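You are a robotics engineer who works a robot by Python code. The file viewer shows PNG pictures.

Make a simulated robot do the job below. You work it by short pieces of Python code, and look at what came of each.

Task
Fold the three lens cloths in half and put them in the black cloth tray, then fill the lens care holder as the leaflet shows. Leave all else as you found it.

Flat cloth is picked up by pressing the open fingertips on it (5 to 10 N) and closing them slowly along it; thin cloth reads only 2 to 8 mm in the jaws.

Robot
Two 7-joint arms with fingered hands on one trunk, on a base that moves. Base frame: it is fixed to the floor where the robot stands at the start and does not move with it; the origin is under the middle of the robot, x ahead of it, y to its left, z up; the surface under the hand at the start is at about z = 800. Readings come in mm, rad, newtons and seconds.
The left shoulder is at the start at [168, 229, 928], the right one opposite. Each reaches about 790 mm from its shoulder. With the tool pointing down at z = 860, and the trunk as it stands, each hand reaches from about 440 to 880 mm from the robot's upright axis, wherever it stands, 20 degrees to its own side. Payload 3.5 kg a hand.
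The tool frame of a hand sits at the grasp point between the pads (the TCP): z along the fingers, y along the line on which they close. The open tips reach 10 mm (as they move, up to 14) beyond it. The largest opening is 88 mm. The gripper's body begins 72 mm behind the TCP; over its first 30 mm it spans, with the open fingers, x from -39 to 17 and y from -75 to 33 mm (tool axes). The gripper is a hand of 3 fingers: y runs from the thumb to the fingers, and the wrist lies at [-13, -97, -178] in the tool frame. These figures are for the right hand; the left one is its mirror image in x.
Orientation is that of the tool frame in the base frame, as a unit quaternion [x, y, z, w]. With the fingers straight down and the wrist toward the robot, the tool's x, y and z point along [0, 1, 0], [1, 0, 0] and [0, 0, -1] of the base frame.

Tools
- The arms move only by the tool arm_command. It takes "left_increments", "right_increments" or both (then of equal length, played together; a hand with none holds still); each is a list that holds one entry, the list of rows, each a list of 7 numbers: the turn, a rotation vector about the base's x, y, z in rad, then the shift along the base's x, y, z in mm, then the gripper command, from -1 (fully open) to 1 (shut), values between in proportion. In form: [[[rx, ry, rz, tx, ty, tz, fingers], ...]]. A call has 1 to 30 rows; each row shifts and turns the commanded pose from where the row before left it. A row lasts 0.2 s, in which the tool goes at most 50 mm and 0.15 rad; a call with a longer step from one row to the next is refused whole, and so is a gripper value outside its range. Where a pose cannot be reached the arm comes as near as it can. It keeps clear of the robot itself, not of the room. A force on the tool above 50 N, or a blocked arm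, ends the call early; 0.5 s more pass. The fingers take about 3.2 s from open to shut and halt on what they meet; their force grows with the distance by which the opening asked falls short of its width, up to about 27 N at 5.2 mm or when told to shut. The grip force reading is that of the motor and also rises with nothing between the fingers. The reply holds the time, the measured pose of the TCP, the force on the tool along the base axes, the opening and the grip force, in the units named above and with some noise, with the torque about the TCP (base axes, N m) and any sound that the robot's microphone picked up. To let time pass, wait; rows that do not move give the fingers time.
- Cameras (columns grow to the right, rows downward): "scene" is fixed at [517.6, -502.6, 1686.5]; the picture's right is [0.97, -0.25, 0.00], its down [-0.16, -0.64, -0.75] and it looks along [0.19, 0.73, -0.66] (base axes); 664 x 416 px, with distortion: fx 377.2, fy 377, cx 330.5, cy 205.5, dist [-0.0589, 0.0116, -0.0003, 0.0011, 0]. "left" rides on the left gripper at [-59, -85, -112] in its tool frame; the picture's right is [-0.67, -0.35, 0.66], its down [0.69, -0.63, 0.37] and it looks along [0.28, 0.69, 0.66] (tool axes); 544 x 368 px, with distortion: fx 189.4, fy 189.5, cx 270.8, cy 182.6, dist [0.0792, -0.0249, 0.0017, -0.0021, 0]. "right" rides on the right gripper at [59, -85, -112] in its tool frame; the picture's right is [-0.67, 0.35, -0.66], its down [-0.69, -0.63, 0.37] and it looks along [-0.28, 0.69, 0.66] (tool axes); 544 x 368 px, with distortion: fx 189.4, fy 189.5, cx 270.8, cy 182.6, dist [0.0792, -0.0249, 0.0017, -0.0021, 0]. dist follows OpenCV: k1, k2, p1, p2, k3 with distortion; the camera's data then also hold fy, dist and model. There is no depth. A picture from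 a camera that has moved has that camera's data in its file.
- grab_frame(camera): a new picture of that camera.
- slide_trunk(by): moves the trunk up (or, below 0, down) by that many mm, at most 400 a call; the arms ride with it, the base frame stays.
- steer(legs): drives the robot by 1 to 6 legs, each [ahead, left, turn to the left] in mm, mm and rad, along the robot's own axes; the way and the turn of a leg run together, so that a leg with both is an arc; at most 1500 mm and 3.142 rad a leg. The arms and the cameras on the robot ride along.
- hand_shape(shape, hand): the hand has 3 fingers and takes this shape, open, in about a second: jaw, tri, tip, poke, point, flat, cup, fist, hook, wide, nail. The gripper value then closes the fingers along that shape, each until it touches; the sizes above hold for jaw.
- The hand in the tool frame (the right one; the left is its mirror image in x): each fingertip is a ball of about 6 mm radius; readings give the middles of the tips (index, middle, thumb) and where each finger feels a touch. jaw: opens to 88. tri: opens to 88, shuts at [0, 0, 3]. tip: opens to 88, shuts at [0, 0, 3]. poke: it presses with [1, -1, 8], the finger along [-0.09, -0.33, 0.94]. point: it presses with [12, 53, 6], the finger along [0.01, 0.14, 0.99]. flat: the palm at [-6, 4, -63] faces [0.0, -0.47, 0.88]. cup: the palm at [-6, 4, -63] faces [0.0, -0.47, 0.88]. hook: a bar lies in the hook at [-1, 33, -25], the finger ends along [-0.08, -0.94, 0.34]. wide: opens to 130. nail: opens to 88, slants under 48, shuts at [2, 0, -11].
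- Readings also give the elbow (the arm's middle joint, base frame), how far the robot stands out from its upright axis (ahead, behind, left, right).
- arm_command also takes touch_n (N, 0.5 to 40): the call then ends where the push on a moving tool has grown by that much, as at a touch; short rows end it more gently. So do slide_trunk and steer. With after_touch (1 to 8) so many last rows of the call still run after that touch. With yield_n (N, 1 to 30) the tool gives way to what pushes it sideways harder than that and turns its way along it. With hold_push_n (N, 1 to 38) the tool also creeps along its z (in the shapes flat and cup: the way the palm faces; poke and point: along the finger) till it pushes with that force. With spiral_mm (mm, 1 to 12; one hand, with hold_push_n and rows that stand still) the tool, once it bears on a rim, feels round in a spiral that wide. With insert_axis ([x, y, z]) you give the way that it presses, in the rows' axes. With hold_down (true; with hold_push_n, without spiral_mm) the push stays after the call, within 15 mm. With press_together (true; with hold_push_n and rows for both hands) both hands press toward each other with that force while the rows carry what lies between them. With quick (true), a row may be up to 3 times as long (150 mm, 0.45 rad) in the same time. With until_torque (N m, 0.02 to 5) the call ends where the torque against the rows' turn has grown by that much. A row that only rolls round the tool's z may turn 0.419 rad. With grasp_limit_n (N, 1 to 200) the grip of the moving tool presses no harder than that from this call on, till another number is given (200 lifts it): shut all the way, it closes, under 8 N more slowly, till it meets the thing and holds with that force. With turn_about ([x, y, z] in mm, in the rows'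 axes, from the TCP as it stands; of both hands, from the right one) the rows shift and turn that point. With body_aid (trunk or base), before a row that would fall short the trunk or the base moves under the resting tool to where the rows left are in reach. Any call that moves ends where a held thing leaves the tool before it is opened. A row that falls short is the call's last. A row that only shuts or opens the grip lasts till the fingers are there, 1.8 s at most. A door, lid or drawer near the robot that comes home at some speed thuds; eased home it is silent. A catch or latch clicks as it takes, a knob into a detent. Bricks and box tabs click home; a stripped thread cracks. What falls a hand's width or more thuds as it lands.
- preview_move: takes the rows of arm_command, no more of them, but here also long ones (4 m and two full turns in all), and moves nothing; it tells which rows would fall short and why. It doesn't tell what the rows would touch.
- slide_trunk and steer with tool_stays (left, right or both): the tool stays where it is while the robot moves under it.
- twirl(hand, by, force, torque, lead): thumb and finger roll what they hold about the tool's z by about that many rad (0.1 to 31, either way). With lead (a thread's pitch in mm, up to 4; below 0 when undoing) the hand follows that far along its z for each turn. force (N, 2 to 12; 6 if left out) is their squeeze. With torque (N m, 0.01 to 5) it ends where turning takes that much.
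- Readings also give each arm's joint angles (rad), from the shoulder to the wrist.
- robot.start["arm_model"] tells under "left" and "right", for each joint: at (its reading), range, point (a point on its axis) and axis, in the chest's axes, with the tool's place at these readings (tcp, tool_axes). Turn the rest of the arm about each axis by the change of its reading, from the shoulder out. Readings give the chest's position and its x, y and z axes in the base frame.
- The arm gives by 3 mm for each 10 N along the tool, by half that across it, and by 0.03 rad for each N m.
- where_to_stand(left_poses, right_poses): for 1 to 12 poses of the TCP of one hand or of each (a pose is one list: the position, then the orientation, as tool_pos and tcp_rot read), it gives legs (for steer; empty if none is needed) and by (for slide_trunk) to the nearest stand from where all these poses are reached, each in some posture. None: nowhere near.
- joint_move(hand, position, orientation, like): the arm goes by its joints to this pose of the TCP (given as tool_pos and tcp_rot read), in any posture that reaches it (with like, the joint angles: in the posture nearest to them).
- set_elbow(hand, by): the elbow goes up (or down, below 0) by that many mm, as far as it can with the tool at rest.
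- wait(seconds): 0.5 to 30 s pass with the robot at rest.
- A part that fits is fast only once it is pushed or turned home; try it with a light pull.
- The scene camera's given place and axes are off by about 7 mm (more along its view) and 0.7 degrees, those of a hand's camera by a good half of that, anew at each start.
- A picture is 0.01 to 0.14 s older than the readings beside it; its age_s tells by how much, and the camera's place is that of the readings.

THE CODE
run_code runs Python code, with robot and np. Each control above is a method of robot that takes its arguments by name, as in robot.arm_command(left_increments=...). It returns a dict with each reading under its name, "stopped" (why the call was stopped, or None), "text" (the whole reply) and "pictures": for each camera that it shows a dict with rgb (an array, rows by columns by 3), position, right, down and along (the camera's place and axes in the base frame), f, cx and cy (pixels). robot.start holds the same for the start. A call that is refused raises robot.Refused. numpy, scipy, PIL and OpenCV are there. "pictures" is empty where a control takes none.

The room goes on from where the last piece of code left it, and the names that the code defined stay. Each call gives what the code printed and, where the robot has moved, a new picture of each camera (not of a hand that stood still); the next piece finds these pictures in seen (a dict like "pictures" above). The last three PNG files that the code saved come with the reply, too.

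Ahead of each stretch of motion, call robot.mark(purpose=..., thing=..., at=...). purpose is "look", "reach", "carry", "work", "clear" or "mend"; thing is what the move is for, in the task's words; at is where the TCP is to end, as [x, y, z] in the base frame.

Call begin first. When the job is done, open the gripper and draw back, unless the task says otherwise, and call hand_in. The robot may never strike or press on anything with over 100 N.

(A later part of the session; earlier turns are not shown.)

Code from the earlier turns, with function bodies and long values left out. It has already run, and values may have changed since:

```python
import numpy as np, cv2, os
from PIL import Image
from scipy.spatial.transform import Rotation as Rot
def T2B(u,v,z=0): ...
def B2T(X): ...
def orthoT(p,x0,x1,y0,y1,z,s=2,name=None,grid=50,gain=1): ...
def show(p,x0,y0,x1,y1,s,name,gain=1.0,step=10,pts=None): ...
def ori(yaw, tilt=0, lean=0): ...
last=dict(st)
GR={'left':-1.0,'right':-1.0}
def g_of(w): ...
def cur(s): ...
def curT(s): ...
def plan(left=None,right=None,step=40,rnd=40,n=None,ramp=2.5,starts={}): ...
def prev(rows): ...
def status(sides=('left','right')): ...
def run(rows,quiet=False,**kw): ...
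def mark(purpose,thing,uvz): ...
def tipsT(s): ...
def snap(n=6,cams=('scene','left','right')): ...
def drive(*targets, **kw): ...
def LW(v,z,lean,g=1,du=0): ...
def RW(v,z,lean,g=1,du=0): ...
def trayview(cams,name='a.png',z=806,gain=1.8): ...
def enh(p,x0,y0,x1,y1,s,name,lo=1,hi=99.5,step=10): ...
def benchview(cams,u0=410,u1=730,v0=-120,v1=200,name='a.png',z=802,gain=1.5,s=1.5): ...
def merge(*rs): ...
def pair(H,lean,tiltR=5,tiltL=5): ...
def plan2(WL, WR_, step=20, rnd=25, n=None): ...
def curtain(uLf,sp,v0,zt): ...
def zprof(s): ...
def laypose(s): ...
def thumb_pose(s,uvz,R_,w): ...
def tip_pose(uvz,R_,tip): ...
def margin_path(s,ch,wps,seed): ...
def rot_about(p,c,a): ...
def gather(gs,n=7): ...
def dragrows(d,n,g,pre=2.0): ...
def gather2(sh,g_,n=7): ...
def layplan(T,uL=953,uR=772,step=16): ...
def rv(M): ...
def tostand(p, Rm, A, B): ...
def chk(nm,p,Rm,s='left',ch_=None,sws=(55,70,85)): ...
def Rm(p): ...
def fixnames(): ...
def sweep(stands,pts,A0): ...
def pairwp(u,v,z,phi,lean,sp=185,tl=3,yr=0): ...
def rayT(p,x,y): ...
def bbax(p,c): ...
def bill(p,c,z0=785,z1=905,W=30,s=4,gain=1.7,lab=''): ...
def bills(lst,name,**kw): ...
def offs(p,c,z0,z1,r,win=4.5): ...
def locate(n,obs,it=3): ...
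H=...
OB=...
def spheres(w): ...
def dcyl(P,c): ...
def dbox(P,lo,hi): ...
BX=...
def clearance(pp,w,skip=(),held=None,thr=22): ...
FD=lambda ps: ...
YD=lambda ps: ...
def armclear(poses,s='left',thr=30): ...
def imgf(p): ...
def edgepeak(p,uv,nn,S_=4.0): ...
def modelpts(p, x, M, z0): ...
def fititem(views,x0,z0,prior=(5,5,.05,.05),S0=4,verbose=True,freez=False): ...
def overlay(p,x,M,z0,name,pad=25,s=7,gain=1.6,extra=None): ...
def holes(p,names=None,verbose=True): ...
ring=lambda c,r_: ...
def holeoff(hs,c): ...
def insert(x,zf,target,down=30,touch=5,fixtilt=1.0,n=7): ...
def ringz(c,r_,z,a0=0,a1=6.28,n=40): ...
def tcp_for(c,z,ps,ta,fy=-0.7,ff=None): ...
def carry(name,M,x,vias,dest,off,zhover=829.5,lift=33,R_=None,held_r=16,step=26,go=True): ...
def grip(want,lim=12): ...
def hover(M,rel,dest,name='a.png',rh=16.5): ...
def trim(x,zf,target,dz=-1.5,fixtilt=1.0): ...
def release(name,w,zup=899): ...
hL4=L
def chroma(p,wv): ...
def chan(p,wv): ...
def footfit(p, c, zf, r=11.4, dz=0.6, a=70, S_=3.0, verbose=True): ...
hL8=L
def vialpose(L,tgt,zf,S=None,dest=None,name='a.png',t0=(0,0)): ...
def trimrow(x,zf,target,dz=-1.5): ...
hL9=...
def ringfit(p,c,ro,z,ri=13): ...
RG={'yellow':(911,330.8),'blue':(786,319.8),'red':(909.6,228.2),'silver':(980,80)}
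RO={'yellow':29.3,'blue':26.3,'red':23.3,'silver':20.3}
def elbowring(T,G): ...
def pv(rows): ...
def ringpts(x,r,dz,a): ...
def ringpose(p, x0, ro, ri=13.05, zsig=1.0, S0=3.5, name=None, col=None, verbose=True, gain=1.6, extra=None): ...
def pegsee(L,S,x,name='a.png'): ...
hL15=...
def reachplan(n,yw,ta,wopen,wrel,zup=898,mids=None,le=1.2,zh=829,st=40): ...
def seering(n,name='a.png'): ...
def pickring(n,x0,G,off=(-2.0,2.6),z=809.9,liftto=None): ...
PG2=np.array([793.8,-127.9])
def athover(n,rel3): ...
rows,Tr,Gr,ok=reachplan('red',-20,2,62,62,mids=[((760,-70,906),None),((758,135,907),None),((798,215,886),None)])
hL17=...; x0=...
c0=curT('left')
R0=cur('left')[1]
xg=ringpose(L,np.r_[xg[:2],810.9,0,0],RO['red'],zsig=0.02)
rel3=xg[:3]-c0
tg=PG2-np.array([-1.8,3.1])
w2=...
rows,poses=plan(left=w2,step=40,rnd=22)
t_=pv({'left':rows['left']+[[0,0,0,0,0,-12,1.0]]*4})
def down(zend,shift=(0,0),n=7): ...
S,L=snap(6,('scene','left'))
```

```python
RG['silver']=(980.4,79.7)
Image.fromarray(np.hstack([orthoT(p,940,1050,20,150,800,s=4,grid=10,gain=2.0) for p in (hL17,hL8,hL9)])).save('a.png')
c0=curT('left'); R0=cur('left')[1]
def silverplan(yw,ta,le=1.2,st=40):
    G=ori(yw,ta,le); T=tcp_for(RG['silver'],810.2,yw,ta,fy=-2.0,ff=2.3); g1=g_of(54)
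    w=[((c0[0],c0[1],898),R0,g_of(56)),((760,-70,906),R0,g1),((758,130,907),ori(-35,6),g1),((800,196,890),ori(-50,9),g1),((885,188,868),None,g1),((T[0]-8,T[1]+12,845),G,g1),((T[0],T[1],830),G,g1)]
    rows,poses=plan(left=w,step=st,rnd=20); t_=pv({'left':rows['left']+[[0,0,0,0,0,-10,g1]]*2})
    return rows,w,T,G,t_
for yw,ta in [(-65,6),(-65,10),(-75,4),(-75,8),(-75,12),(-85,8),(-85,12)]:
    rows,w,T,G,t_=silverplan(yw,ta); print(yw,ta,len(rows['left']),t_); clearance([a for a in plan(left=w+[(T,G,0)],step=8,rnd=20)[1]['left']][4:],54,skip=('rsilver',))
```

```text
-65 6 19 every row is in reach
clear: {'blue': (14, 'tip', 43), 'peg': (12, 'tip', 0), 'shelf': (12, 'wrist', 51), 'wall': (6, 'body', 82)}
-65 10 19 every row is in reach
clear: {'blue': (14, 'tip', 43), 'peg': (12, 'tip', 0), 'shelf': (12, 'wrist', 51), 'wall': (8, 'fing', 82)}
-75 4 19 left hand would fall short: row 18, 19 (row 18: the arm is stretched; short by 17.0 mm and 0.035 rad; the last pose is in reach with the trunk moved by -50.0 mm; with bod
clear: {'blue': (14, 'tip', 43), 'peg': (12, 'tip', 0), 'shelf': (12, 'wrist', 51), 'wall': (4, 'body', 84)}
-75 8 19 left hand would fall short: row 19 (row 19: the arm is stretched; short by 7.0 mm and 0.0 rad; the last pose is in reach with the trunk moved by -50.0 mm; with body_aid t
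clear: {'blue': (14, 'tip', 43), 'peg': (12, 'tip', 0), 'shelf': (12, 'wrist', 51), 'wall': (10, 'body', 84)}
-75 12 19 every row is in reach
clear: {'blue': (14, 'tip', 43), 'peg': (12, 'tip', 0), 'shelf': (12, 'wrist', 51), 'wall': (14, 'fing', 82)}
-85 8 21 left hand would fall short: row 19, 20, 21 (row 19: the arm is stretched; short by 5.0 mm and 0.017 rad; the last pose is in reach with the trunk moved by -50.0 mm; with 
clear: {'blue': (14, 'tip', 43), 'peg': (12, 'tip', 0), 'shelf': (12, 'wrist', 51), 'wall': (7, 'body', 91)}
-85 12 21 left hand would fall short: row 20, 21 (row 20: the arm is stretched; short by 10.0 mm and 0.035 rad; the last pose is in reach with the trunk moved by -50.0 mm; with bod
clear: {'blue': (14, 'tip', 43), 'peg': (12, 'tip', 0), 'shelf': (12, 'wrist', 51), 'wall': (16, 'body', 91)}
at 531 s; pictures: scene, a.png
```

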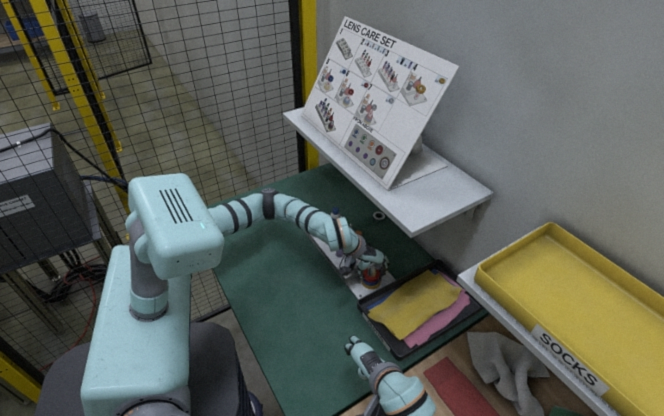

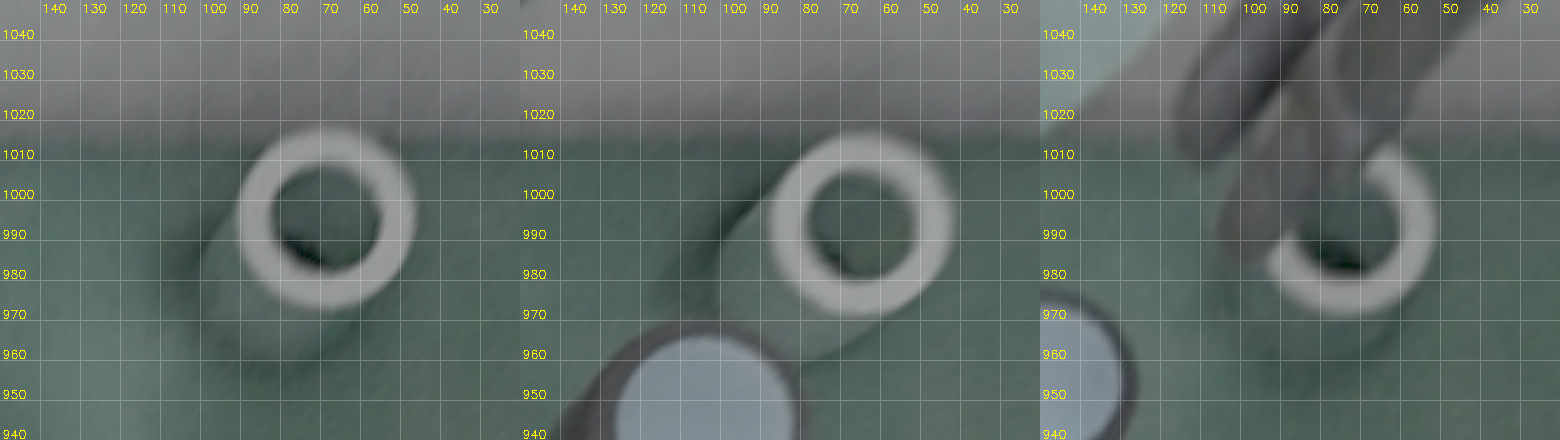

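```python
BX['wall']=((1015,-900,0),(1100,900,2000))
Gs=ori(-68,8.5,0.6); Ts=tcp_for(RG['silver'],809.9,-68,8.5,fy=-2.0,ff=2.2); g1=g_of(53); print(Ts)
w=[((c0[0],c0[1],900),R0,g_of(56)),((760,-70,906),R0,g1),((756,134,906),ori(-35,6),g1),((796,200,886),ori(-50,9),g1),((885,188,864),None,g1),((Ts[0]-10,Ts[1]+8,840),Gs,g1),((Ts[0]-6,Ts[1]+1,830),Gs,g1)]
rows,poses=plan(left=w,step=40,rnd=20); d=T2B(6,-1,-6)
t_=pv({'left':rows['left']+[[0,0,0]+[float(a) for a in d]+[g1]]+[[0,0,0,0,0,-7.2,g1]]*2}); print(t_)
clearance([a for a in plan(left=w+[(Ts,Gs,0)],step=8,rnd=20)[1]['left']][4:],54,skip=('rsilver',))
if 'every row' in t_:
    release('red ring',56,900)
    mark('reach','silver ring',Ts)
    r=run(rows)
    S,L,x0,m=seering('silver'); hL18=L
    orthoT(L,940,1050,20,150,800,s=5,grid=10,gain=2.0,name='b.png')
```

```text
(979.109408706785, 77.02149778535143, 809.9)
every row is in reach
clear: {'blue': (17, 'tip', 43), 'peg': (12, 'tip', 0), 'shelf': (17, 'wrist', 54), 'wall': (6, 'fing', 83)}
   >> left joints allow a turn about the tool's z of: [2.443, -1.047] | stops so far: 1
open 55.3
   >> left joints allow a turn about the tool's z of: [0.0, -2.618] | stops so far: 1
t 537.4 stopped None base [158. -90.] -17.6 chest [245.7, -38.0, 1023.4]
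  left [973.2  77.7 828.4] F [ 1.4  1.1 -2.1] w 52.3 gf 0.1 elbow [635. 178. 971.] q [ 1.38  0.9  -0.29  0.64  1.81 -1.6  -0.65]
ring top [980.25  80.03 810.9 ] tilt deg [ 0.4 -0.3] inliers [60, 44]
tips [[981.2, 45.6, 824.6], [993.7, 51.9, 826.6], [960.9, 108.7, 826.5]] mid [974.2  78.7 826. ] ring - mid [6.1 1.3]
at 537 s; pictures: scene, left, a.png, b.png
```

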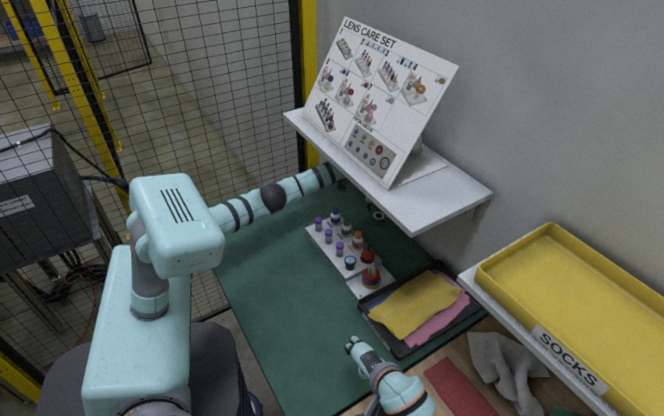

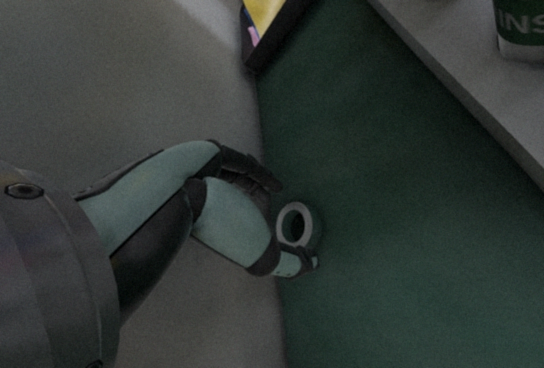

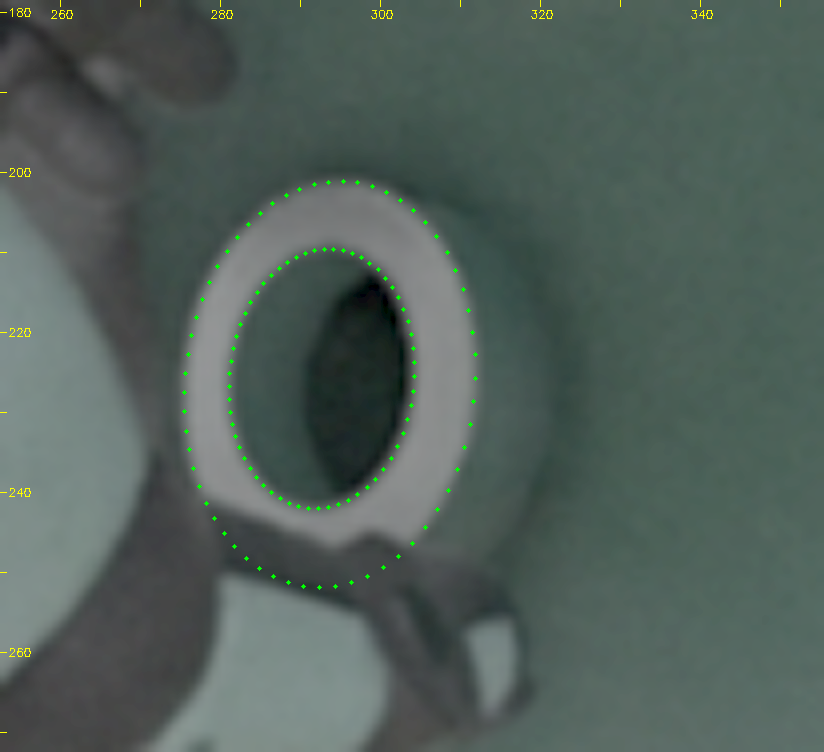

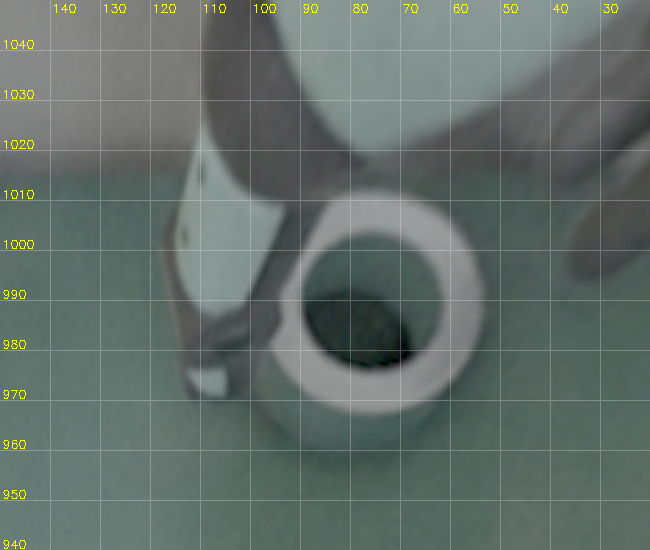

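```python
Ts=(979.1,77.4,809.9); mark('reach','silver ring',Ts)
rows,poses=plan(left=[((Ts[0],Ts[1],821),Gs,g1),(Ts,Gs,g1)],step=7,rnd=3); t_=pv(rows); print(t_)
if 'every row' in t_:
    r=run(rows,touch_n=5); print(np.round(tipsT('left'),1).tolist())
    S,L=snap(6,('scene','left')); x=ringpose(L,(980.2,80,810.9,0,0),20.3,zsig=0.02,name='a.png',gain=2)
    if not r['stopped'] and np.linalg.norm(curT('left')-np.array(Ts))<2.2:
        r=grip(curT('left'),lim=12); status(['left']); print(np.round(tipsT('left'),1).tolist())
        S,L=snap(6,('scene','left')); c0=curT('left')
        xg=ringpose(L,x,20.3,zsig=1,name='b.png',gain=2); print('rel',np.round(xg[:3]-c0,2))
```

```text
every row is in reach
   >> left joints allow a turn about the tool's z of: [0.0, -2.443] | stops so far: 1
t 538.8 stopped None base [158. -90.] -17.6 chest [245.4, -38.2, 1023.5]
  left [979.8  77.5 810.5] F [2.  0.8 0.1] w 52.1 gf 0.2 elbow [639. 164. 974.] q [ 1.41  0.86 -0.29  0.51  1.78 -1.55 -0.75]
[[988.0, 46.8, 807.7], [1000.2, 51.7, 808.7], [967.5, 108.6, 808.6]]
ring top [980.1   79.83 810.9 ] tilt deg [0.6 0.2] inliers [60, 41]
   >> left joints allow a turn about the tool's z of: [0.0, -2.443] | stops so far: 1
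grip at [979.6  76.8 811. ] w 33.0 gf 11.7 [[-5.0, 21.0, 2.9], [9.7, 21.8, 3.6], [-0.3, -23.8, 2.3]] touch [[-4.6, 19.9, 6.1], [7.8, 17.7, 3.2], [-0.1, -20.0, 1.8]]
t 541.3 stopped None base [158. -90.] -17.6 chest [245.5, -38.4, 1023.4]
  left [979.6  76.8 811. ] F [ 2.6 -0.7  1.5] w 33.0 gf 11.7 elbow [639. 164. 974.] q [ 1.41  0.86 -0.29  0.51  1.78 -1.55 -0.75]
[[983.3, 55.6, 807.6], [997.2, 60.3, 809.0], [970.8, 98.8, 808.5]]
ring top [981.45  78.58 810.06] tilt deg [-0.4  0.4] inliers [51, 33]
rel [ 1.81  1.83 -0.94]
at 541 s; pictures: scene, left, a.png, b.png
```

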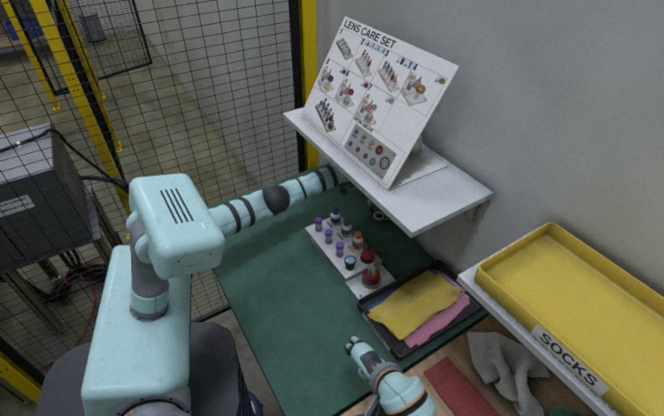

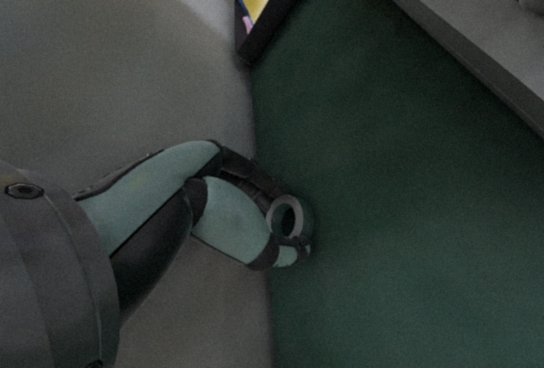

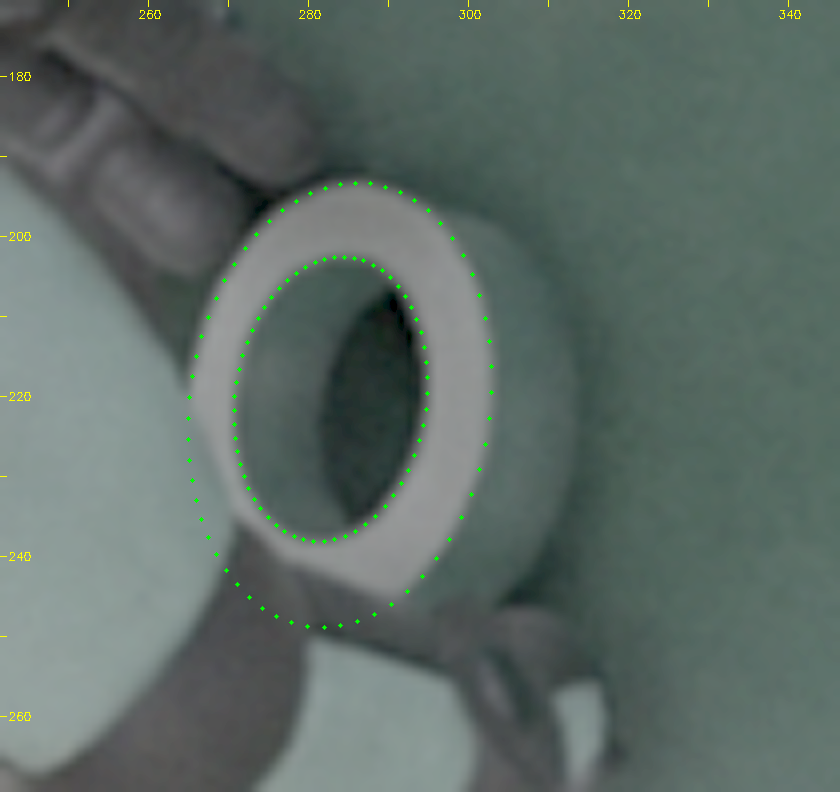

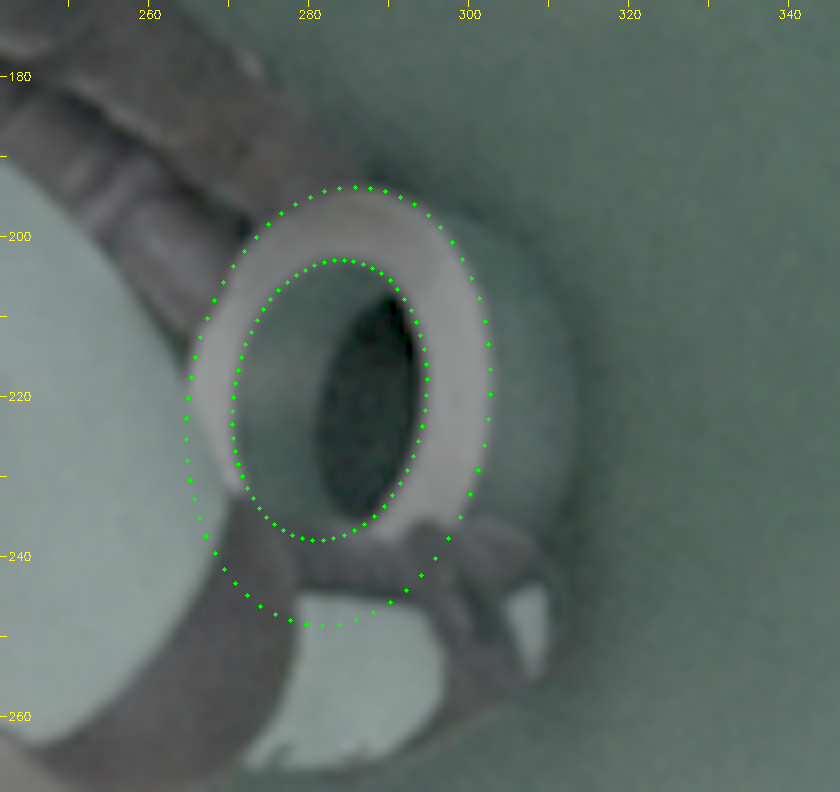

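```python
R0=cur('left')[1]; xg=ringpose(L,np.r_[xg[:2],810.9,0,0],20.3,zsig=0.02); rel0=xg[:3]-c0; print(rel0)
def yawed(R,deg): return Rot.from_rotvec([0,0,np.radians(deg)]).as_matrix()@R
Rp=yawed(R0,38); relp=B2T(Rp@R0.T@T2B(*rel0)); tg=PG2-relp[:2]
tail=[((885,186,864),None,1),((796,198,886),yawed(R0,18),1),((758,134,906),yawed(R0,32),1),((762,-60,907),Rp,1),((tg[0],tg[1],902),Rp,1),((tg[0],tg[1],886),Rp,1)]
head=[((c0[0]-1,c0[1],824),R0,1),((c0[0]-14,c0[1]+14,838),R0,1)]
rows,poses=plan(left=head+tail,step=40,rnd=20); print(pv({'left':rows['left']+[[0,0,0,0,0,-12,1.0]]*3})); clearance(plan(left=head+tail+[((tg[0],tg[1],852),Rp,1)],step=8,rnd=20)[1]['left'],40,skip=('rsilver',),held=(20.3,10,0,2))
rows,poses=plan(left=head,step=14,rnd=8); t_=pv(rows); print(t_)
if 'every row' in t_:
    mark('carry','silver ring',(tg[0],tg[1],852))
    r=run(rows)
    S,L=snap(6,('scene','left')); c1=curT('left')
    x1=ringpose(L,np.r_[c1+rel0,0,0],20.3,zsig=0.5,name='a.png',gain=2); print(np.round(x1[:3]-c1,2),last['left_fingertips'],last.get('left_touch'))
```

```text
ring top [980.69  79.03 810.9 ] tilt deg [0.2 0.2] inliers [52, 33]
[ 1.05046122  2.28345737 -0.10039023]
every row is in reach
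clear: {'peg': (6, 'tip', 85), 'rblue': (13, 'tip', 85), 'rred': (2, 'tip', 85), 'shelf': (16, 'wrist', 30), 'wall': (6, 'body', 0), 'tray': (21, 'tip', 85), 'held-peg': (-31, 842, 85), 'held-rred': (-42, 842, 85)}
every row is in reach
   >> left joints allow a turn about the tool's z of: [0.175, -2.793] | stops so far: 1
t 542.4 stopped None base [158. -90.] -17.6 chest [245.5, -37.8, 1023.4]
  left [964.4  91.9 836.9] F [ 2.5  0.4 -2.5] w 32.6 gf 8.5 elbow [628. 196. 966.] q [ 1.32  0.95 -0.26  0.74  1.84 -1.64 -0.6 ]
ring top [967.18  93.29 834.83] tilt deg [-1.9 -0.5] inliers [42, 38]
[ 2.73  1.44 -2.07] [[-4.1, 21.3, 4.3], [9.7, 21.8, 3.6], [0.3, -24.7, 1.8]] [[-4.5, 18.0, 3.8], [8.3, 17.6, 3.2], [0.3, -21.0, 1.9]]
at 542 s; pictures: scene, left, a.png
```

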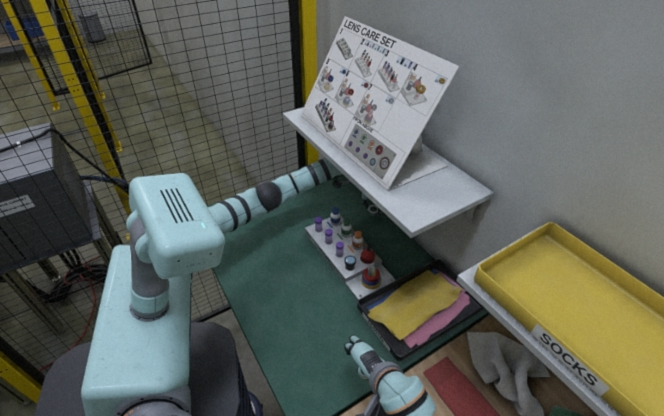

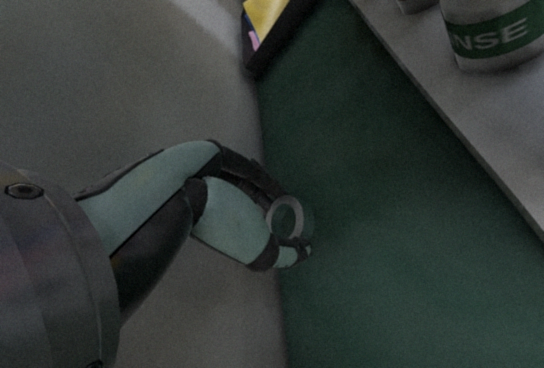

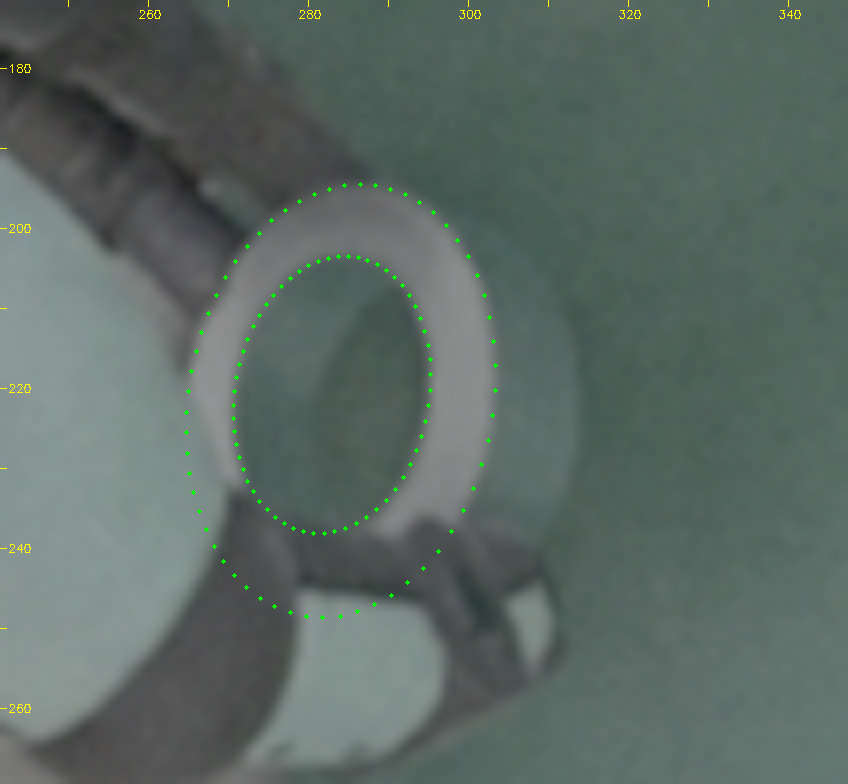

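```python
rows,poses=plan(left=tail,step=40,rnd=20); t_=pv({'left':rows['left']+[[0,0,0,0,0,-11.5,1.0]]*3}); print(t_)
clearance(plan(left=tail,step=8,rnd=20)[1]['left'],40,skip=('rsilver',),held=(20.3,10,0,2))
if 'every row' in t_:
    r=run(rows)
    S,L,x1,c1=athover('silver',relp+[0,0,-0.4])
```

```text
every row is in reach
clear: {'peg': (10, 'tip', 76), 'shelf': (16, 'wrist', 25), 'held-peg': (-31, 876, 76)}
   >> left joints allow a turn about the tool's z of: [2.094, -1.745] | stops so far: 1
t 547.0 stopped None base [158. -90.] -17.6 chest [245.6, -38.6, 1023.3]
  left [ 794.8 -129.6  885.5] F [ 1.2  1.  -0.8] w 31.3 gf 8.5 elbow [636. 177. 976.] q [ 1.42  0.94 -0.76  1.85  1.48 -1.9   1.38]
ring top [ 793.96 -126.85  885.  ] tilt deg [-0.4 -3.2] inliers [28, 29]
rel [-0.85  2.77 -0.5 ] [[-4.1, 21.3, 4.3], [8.5, 20.9, 3.0], [0.3, -25.2, 3.4]] [[-3.8, 18.1, 4.0], [7.1, 17.8, 2.8], [0.4, -20.7, 2.6]]
lens off [-1.19 -1.9 ] 13.07 0.9375
at 547 s; pictures: scene, left, a.png
```

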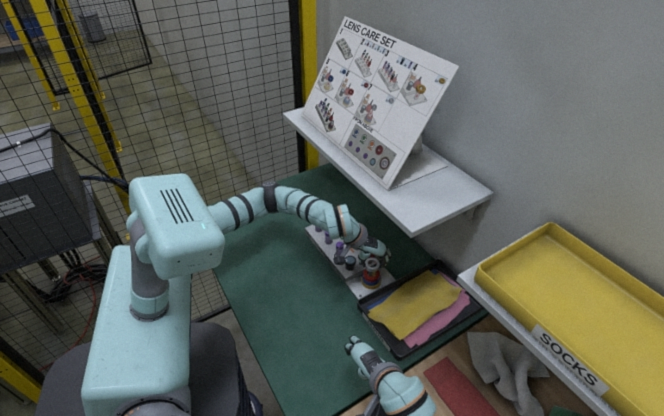

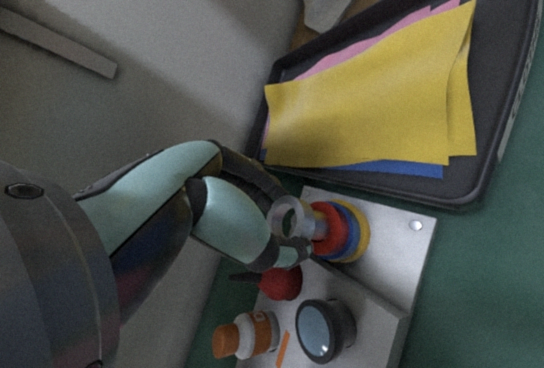

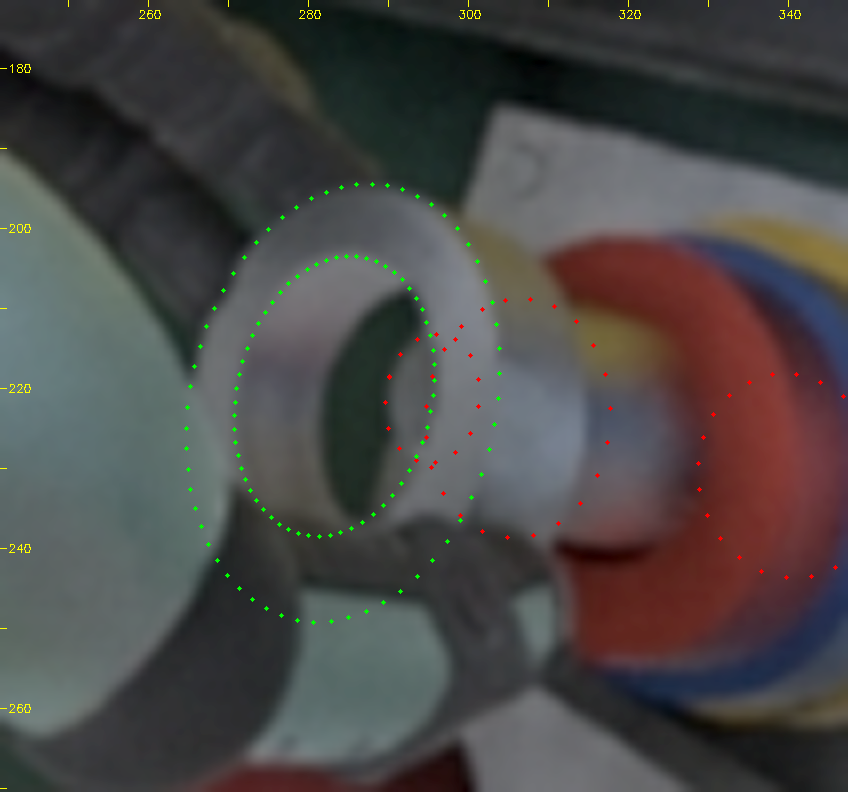

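```python
dz=(853.3-curT('left')[2])/6
rows={'left':[[float(a) for a in T2B(-0.035,0,0)]+[float(a) for a in T2B(0,-1.0,dz)]+[1.0]]+[[0,0,0,0,0,float(dz),1.0]]*5}; t_=pv(rows); print(t_)
if 'every row' in t_:
    r=run(rows,touch_n=5); print(last['left_fingertips'],last.get('left_touch'))
S,L=snap(6,('scene','left')); Image.fromarray(show(L,230,160,370,290,7,None,1.3)).save('a.png')
```

```text
every row is in reach
   >> left joints allow a turn about the tool's z of: [2.269, -1.047] | stops so far: 1
t 548.8 stopped None base [158. -90.] -17.6 chest [244.9, -38.7, 1023.4]
  left [ 794.8 -131.   854.6] F [1.5 1.2 2.8] w 31.4 gf 12.1 elbow [630. 183. 955.] q [ 1.34  0.93 -0.76  1.87  1.37 -1.8   1.36]
[[-4.1, 21.3, 4.3], [8.5, 20.9, 3.0], [-0.1, -25.1, 2.3]] [[-3.8, 18.7, 3.5], [6.9, 18.6, 3.0], [-0.4, -20.8, 3.6]]
at 549 s; pictures: scene, left, a.png
```

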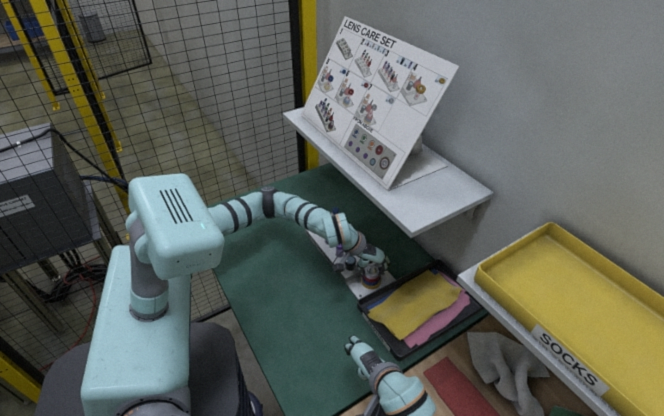

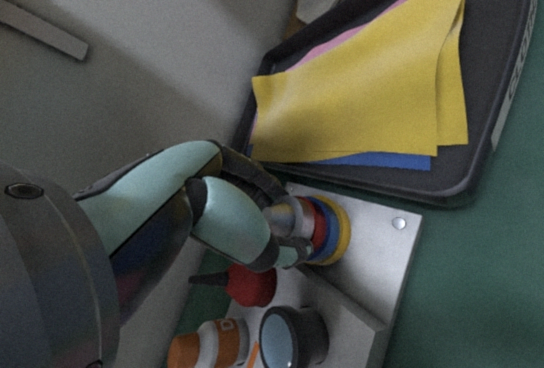

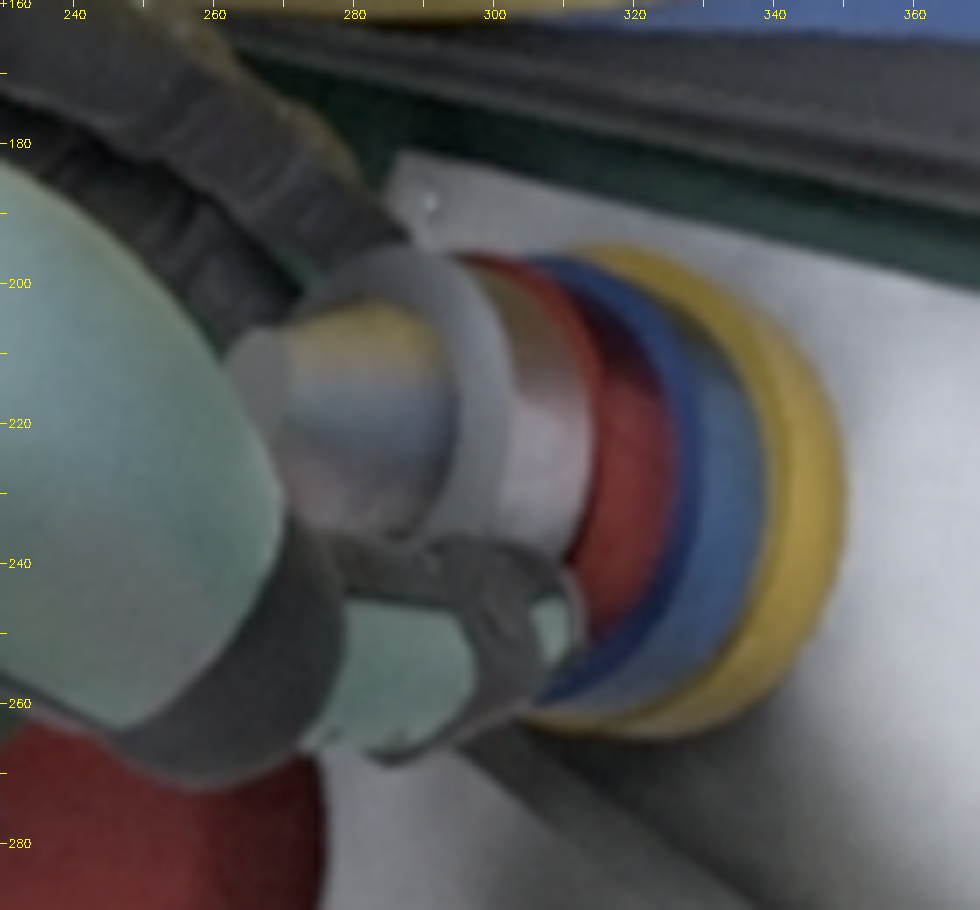

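```python
c0=curT('left'); R0=cur('left')[1]; OB['rsilver']=[794.3,-126.9,20.3,854]
for end,G in [((655,-40,915),ori(-55,18)),((660,-70,920),ori(-50,15)),((670,-20,915),ori(-60,15)),((650,-90,915),ori(-45,15))]:
    w=[((c0[0],c0[1],903),R0,g_of(50)),((745,-110,915),None,g_of(66)),(end,G,-1.0)]
    rows,poses=plan(left=w,step=36,rnd=20); print(end,len(rows['left']),pv(rows)); clearance(plan(left=w,step=8,rnd=20)[1]['left'][6:],66); armclear(poses)
    p_=T2B(*end); cam=B2T(p_+G@np.array([-59,-85,-112.])); print('cam',np.round(cam))
```

```text
(655, -40, 915) 10 every row is in reach
clear: {}
arm: {} end elbow [ 580.  290. 1007.] q [ 1.19  1.34 -0.48  2.48  1.74 -1.84  1.17]
cam [ 532.  -22. 1003.]
(660, -70, 920) 9 every row is in reach
clear: {}
arm: {} end elbow [ 604.  257. 1015.] q [ 1.37  1.25 -0.64  2.41  1.76 -1.92  1.36]
cam [ 540.  -60. 1013.]
(670, -20, 915) 10 every row is in reach
clear: {}
arm: {} end elbow [ 552.  319. 1008.] q [ 1.01  1.43 -0.32  2.41  1.78 -1.61  0.86]
cam [ 553.   11. 1008.]
(650, -90, 915) 8 every row is in reach
clear: {}
arm: {} end elbow [ 621.  227. 1022.] q [ 1.48  1.17 -0.78  2.42  1.77 -2.04  1.6 ]
cam [ 529.  -91. 1008.]
at 549 s; pictures: scene
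```

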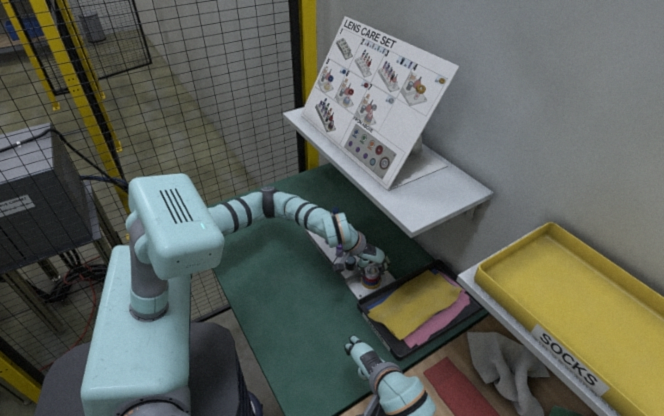

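```python
end=(655,-15,912); G=ori(-60,14)
w=[((c0[0],c0[1],903),R0,g_of(50)),((742,-105,914),None,g_of(66)),(end,G,-1.0)]
rows,poses=plan(left=w,step=36,rnd=20); n=len(rows['left']); gr0=GR['right']
rows['right']=[[0,0,0,0,0,0,float(gr0+(-1-gr0)*min(1,(i+1)/(n-1)))] for i in range(n)]
o=prev(rows); clearance(plan(left=w,step=8,rnd=20)[1]['left'][6:],66); armclear(poses)
if 'every row' in o['text']:
    mark('clear','silver ring',end)
    r=run({'left':[[0,0,0,0,0,0,g_of(50)]]},quiet=True); print(last['left_grip_width'])
    r=run(rows)
    S,L,Rr=snap(12); fS,fL,fR=S,L,Rr
    Image.fromarray(show(S,280,165,500,365,5,None,1.2)).save('a.png')
    Image.fromarray(np.rot90(cv2.resize(L['rgb'],None,fx=2.5,fy=2.5,interpolation=cv2.INTER_CUBIC).clip(0,255).astype(np.uint8),-1)).save('b.png')
```

```text
preview: 10 rows every row is in reach
left fingertips at the last pose, as now bent (base frame): [[643.0, 163.0, 905.0], [652.0, 173.0, 910.0], [612.0, 197.0, 909.0]]
right fingertips at the last pose, as now bent (base frame): [[656.0, -130.0, 909.0], [670.0, -128.0, 910.0], [670.0, -168.0, 894.0]]
clear: {}
arm: {} end elbow [ 542.  328. 1013.] q [ 0.96  1.47 -0.28  2.45  1.79 -1.58  0.88]
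   >> left joints allow a turn about the tool's z of: [2.269, -1.047] | stops so far: 1
49.3
   >> left joints allow a turn about the tool's z of: [1.571, -0.175] | right joints allow a turn about the tool's z of: [0.698, -5.236] | stops so far: 1
t 552.5 stopped None base [158. -90.] -17.6 chest [244.1, -38.0, 1024.2]
  left [654.6 -15.1 910.9] F [ 1.8 -0.  -1.5] w 80.6 gf 0.1 elbow [ 542.  330. 1018.] q [ 0.96  1.49 -0.28  2.47  1.78 -1.57  0.89]
  right [ 590.9 -340.4  904.8] F [ 0.1 -1.8 -0.3] w 80.0 gf 0.1 elbow [ 326. -626.  991.] q [ 1.29  1.21 -0.78  1.85 -1.18  1.28  1.72]
at 555 s; pictures: scene, right, left, a.png, b.png
```

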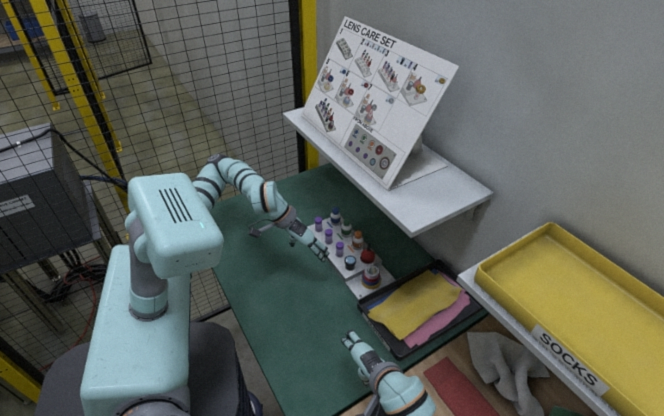

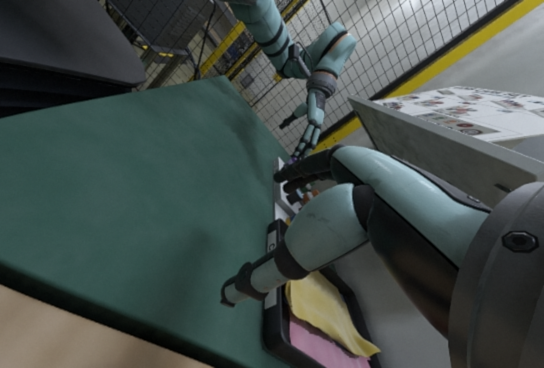

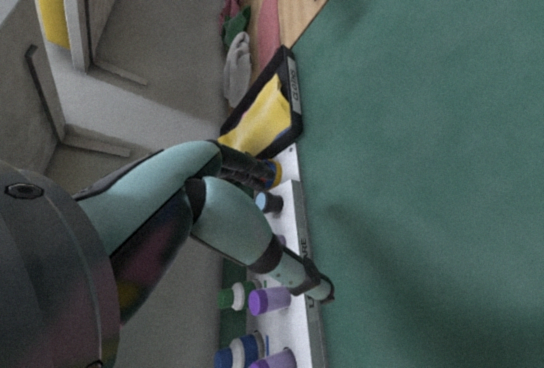

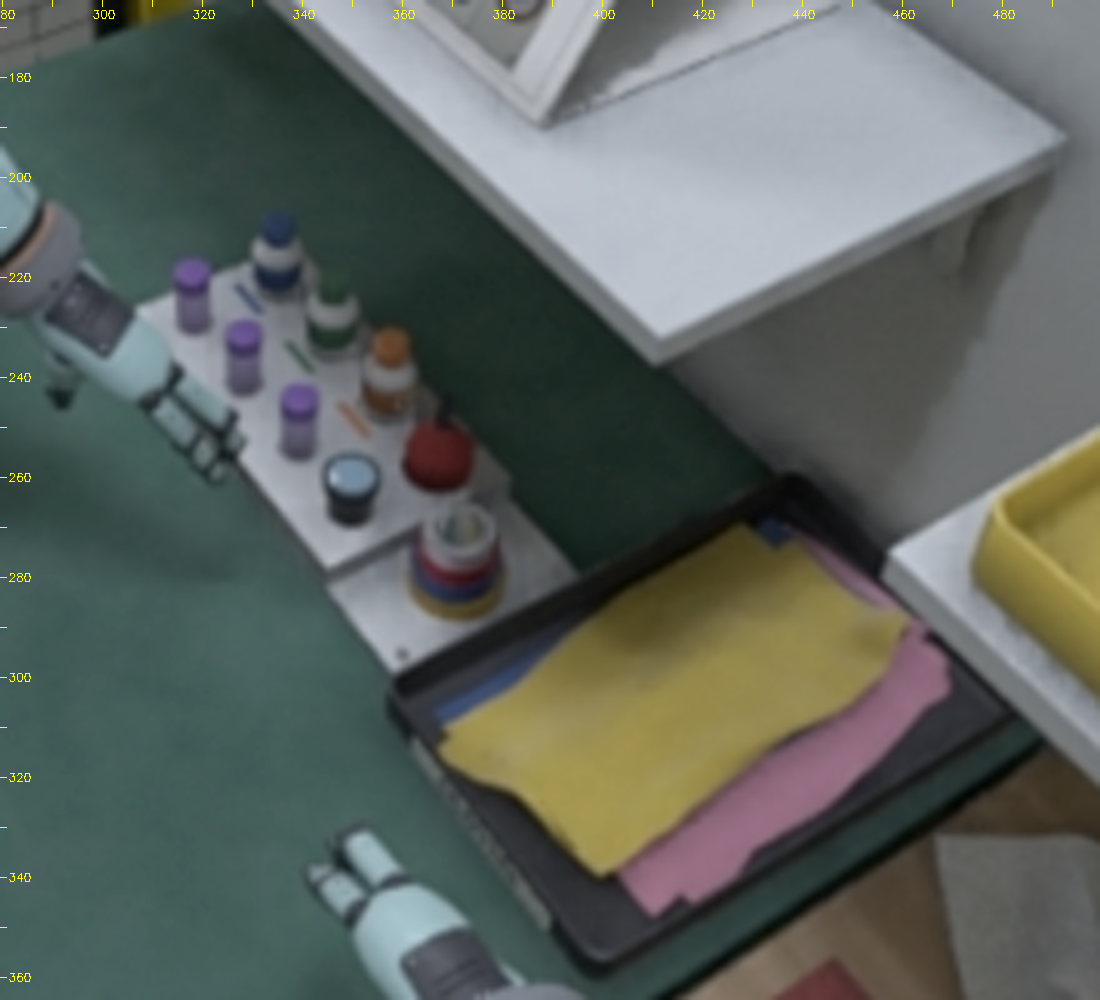

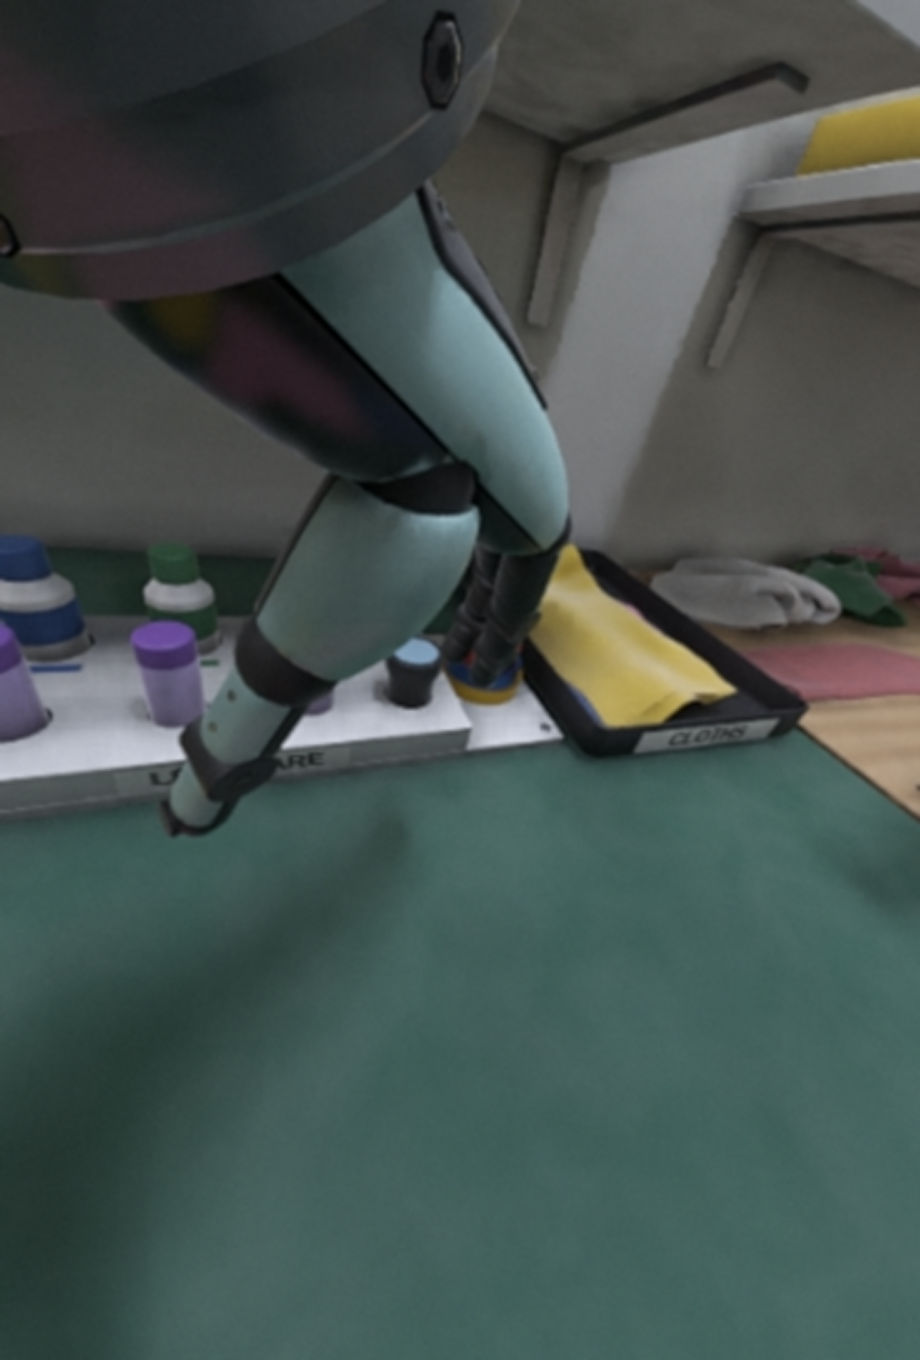

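```python
st=robot.start['pictures']['scene']['rgb']
A=np.hstack([st,fS['rgb'].clip(0,255).astype(np.uint8)]); Image.fromarray(cv2.resize(A,None,fx=1.4,fy=1.4,interpolation=cv2.INTER_CUBIC)).save('a.png')
Image.fromarray(np.hstack([bill(fS,H[k],z0=790,z1=910,W=26,s=3,gain=1.3,lab=k) for k in ['blue','green','orange','blower','v1','v2','v3','loupe']]+[bill(fS,(794.3,-126.9),z0=790,z1=910,W=36,s=3,gain=1.3,lab='peg')])).save('b.png')
Image.fromarray(np.hstack([orthoT(p,690,1030,-390,-140,820,s=2.5,grid=50,gain=1.3) for p in (fS,hL15)])).save('c.png')
```

```text
at 555 s; pictures: a.png, b.png, c.png
```

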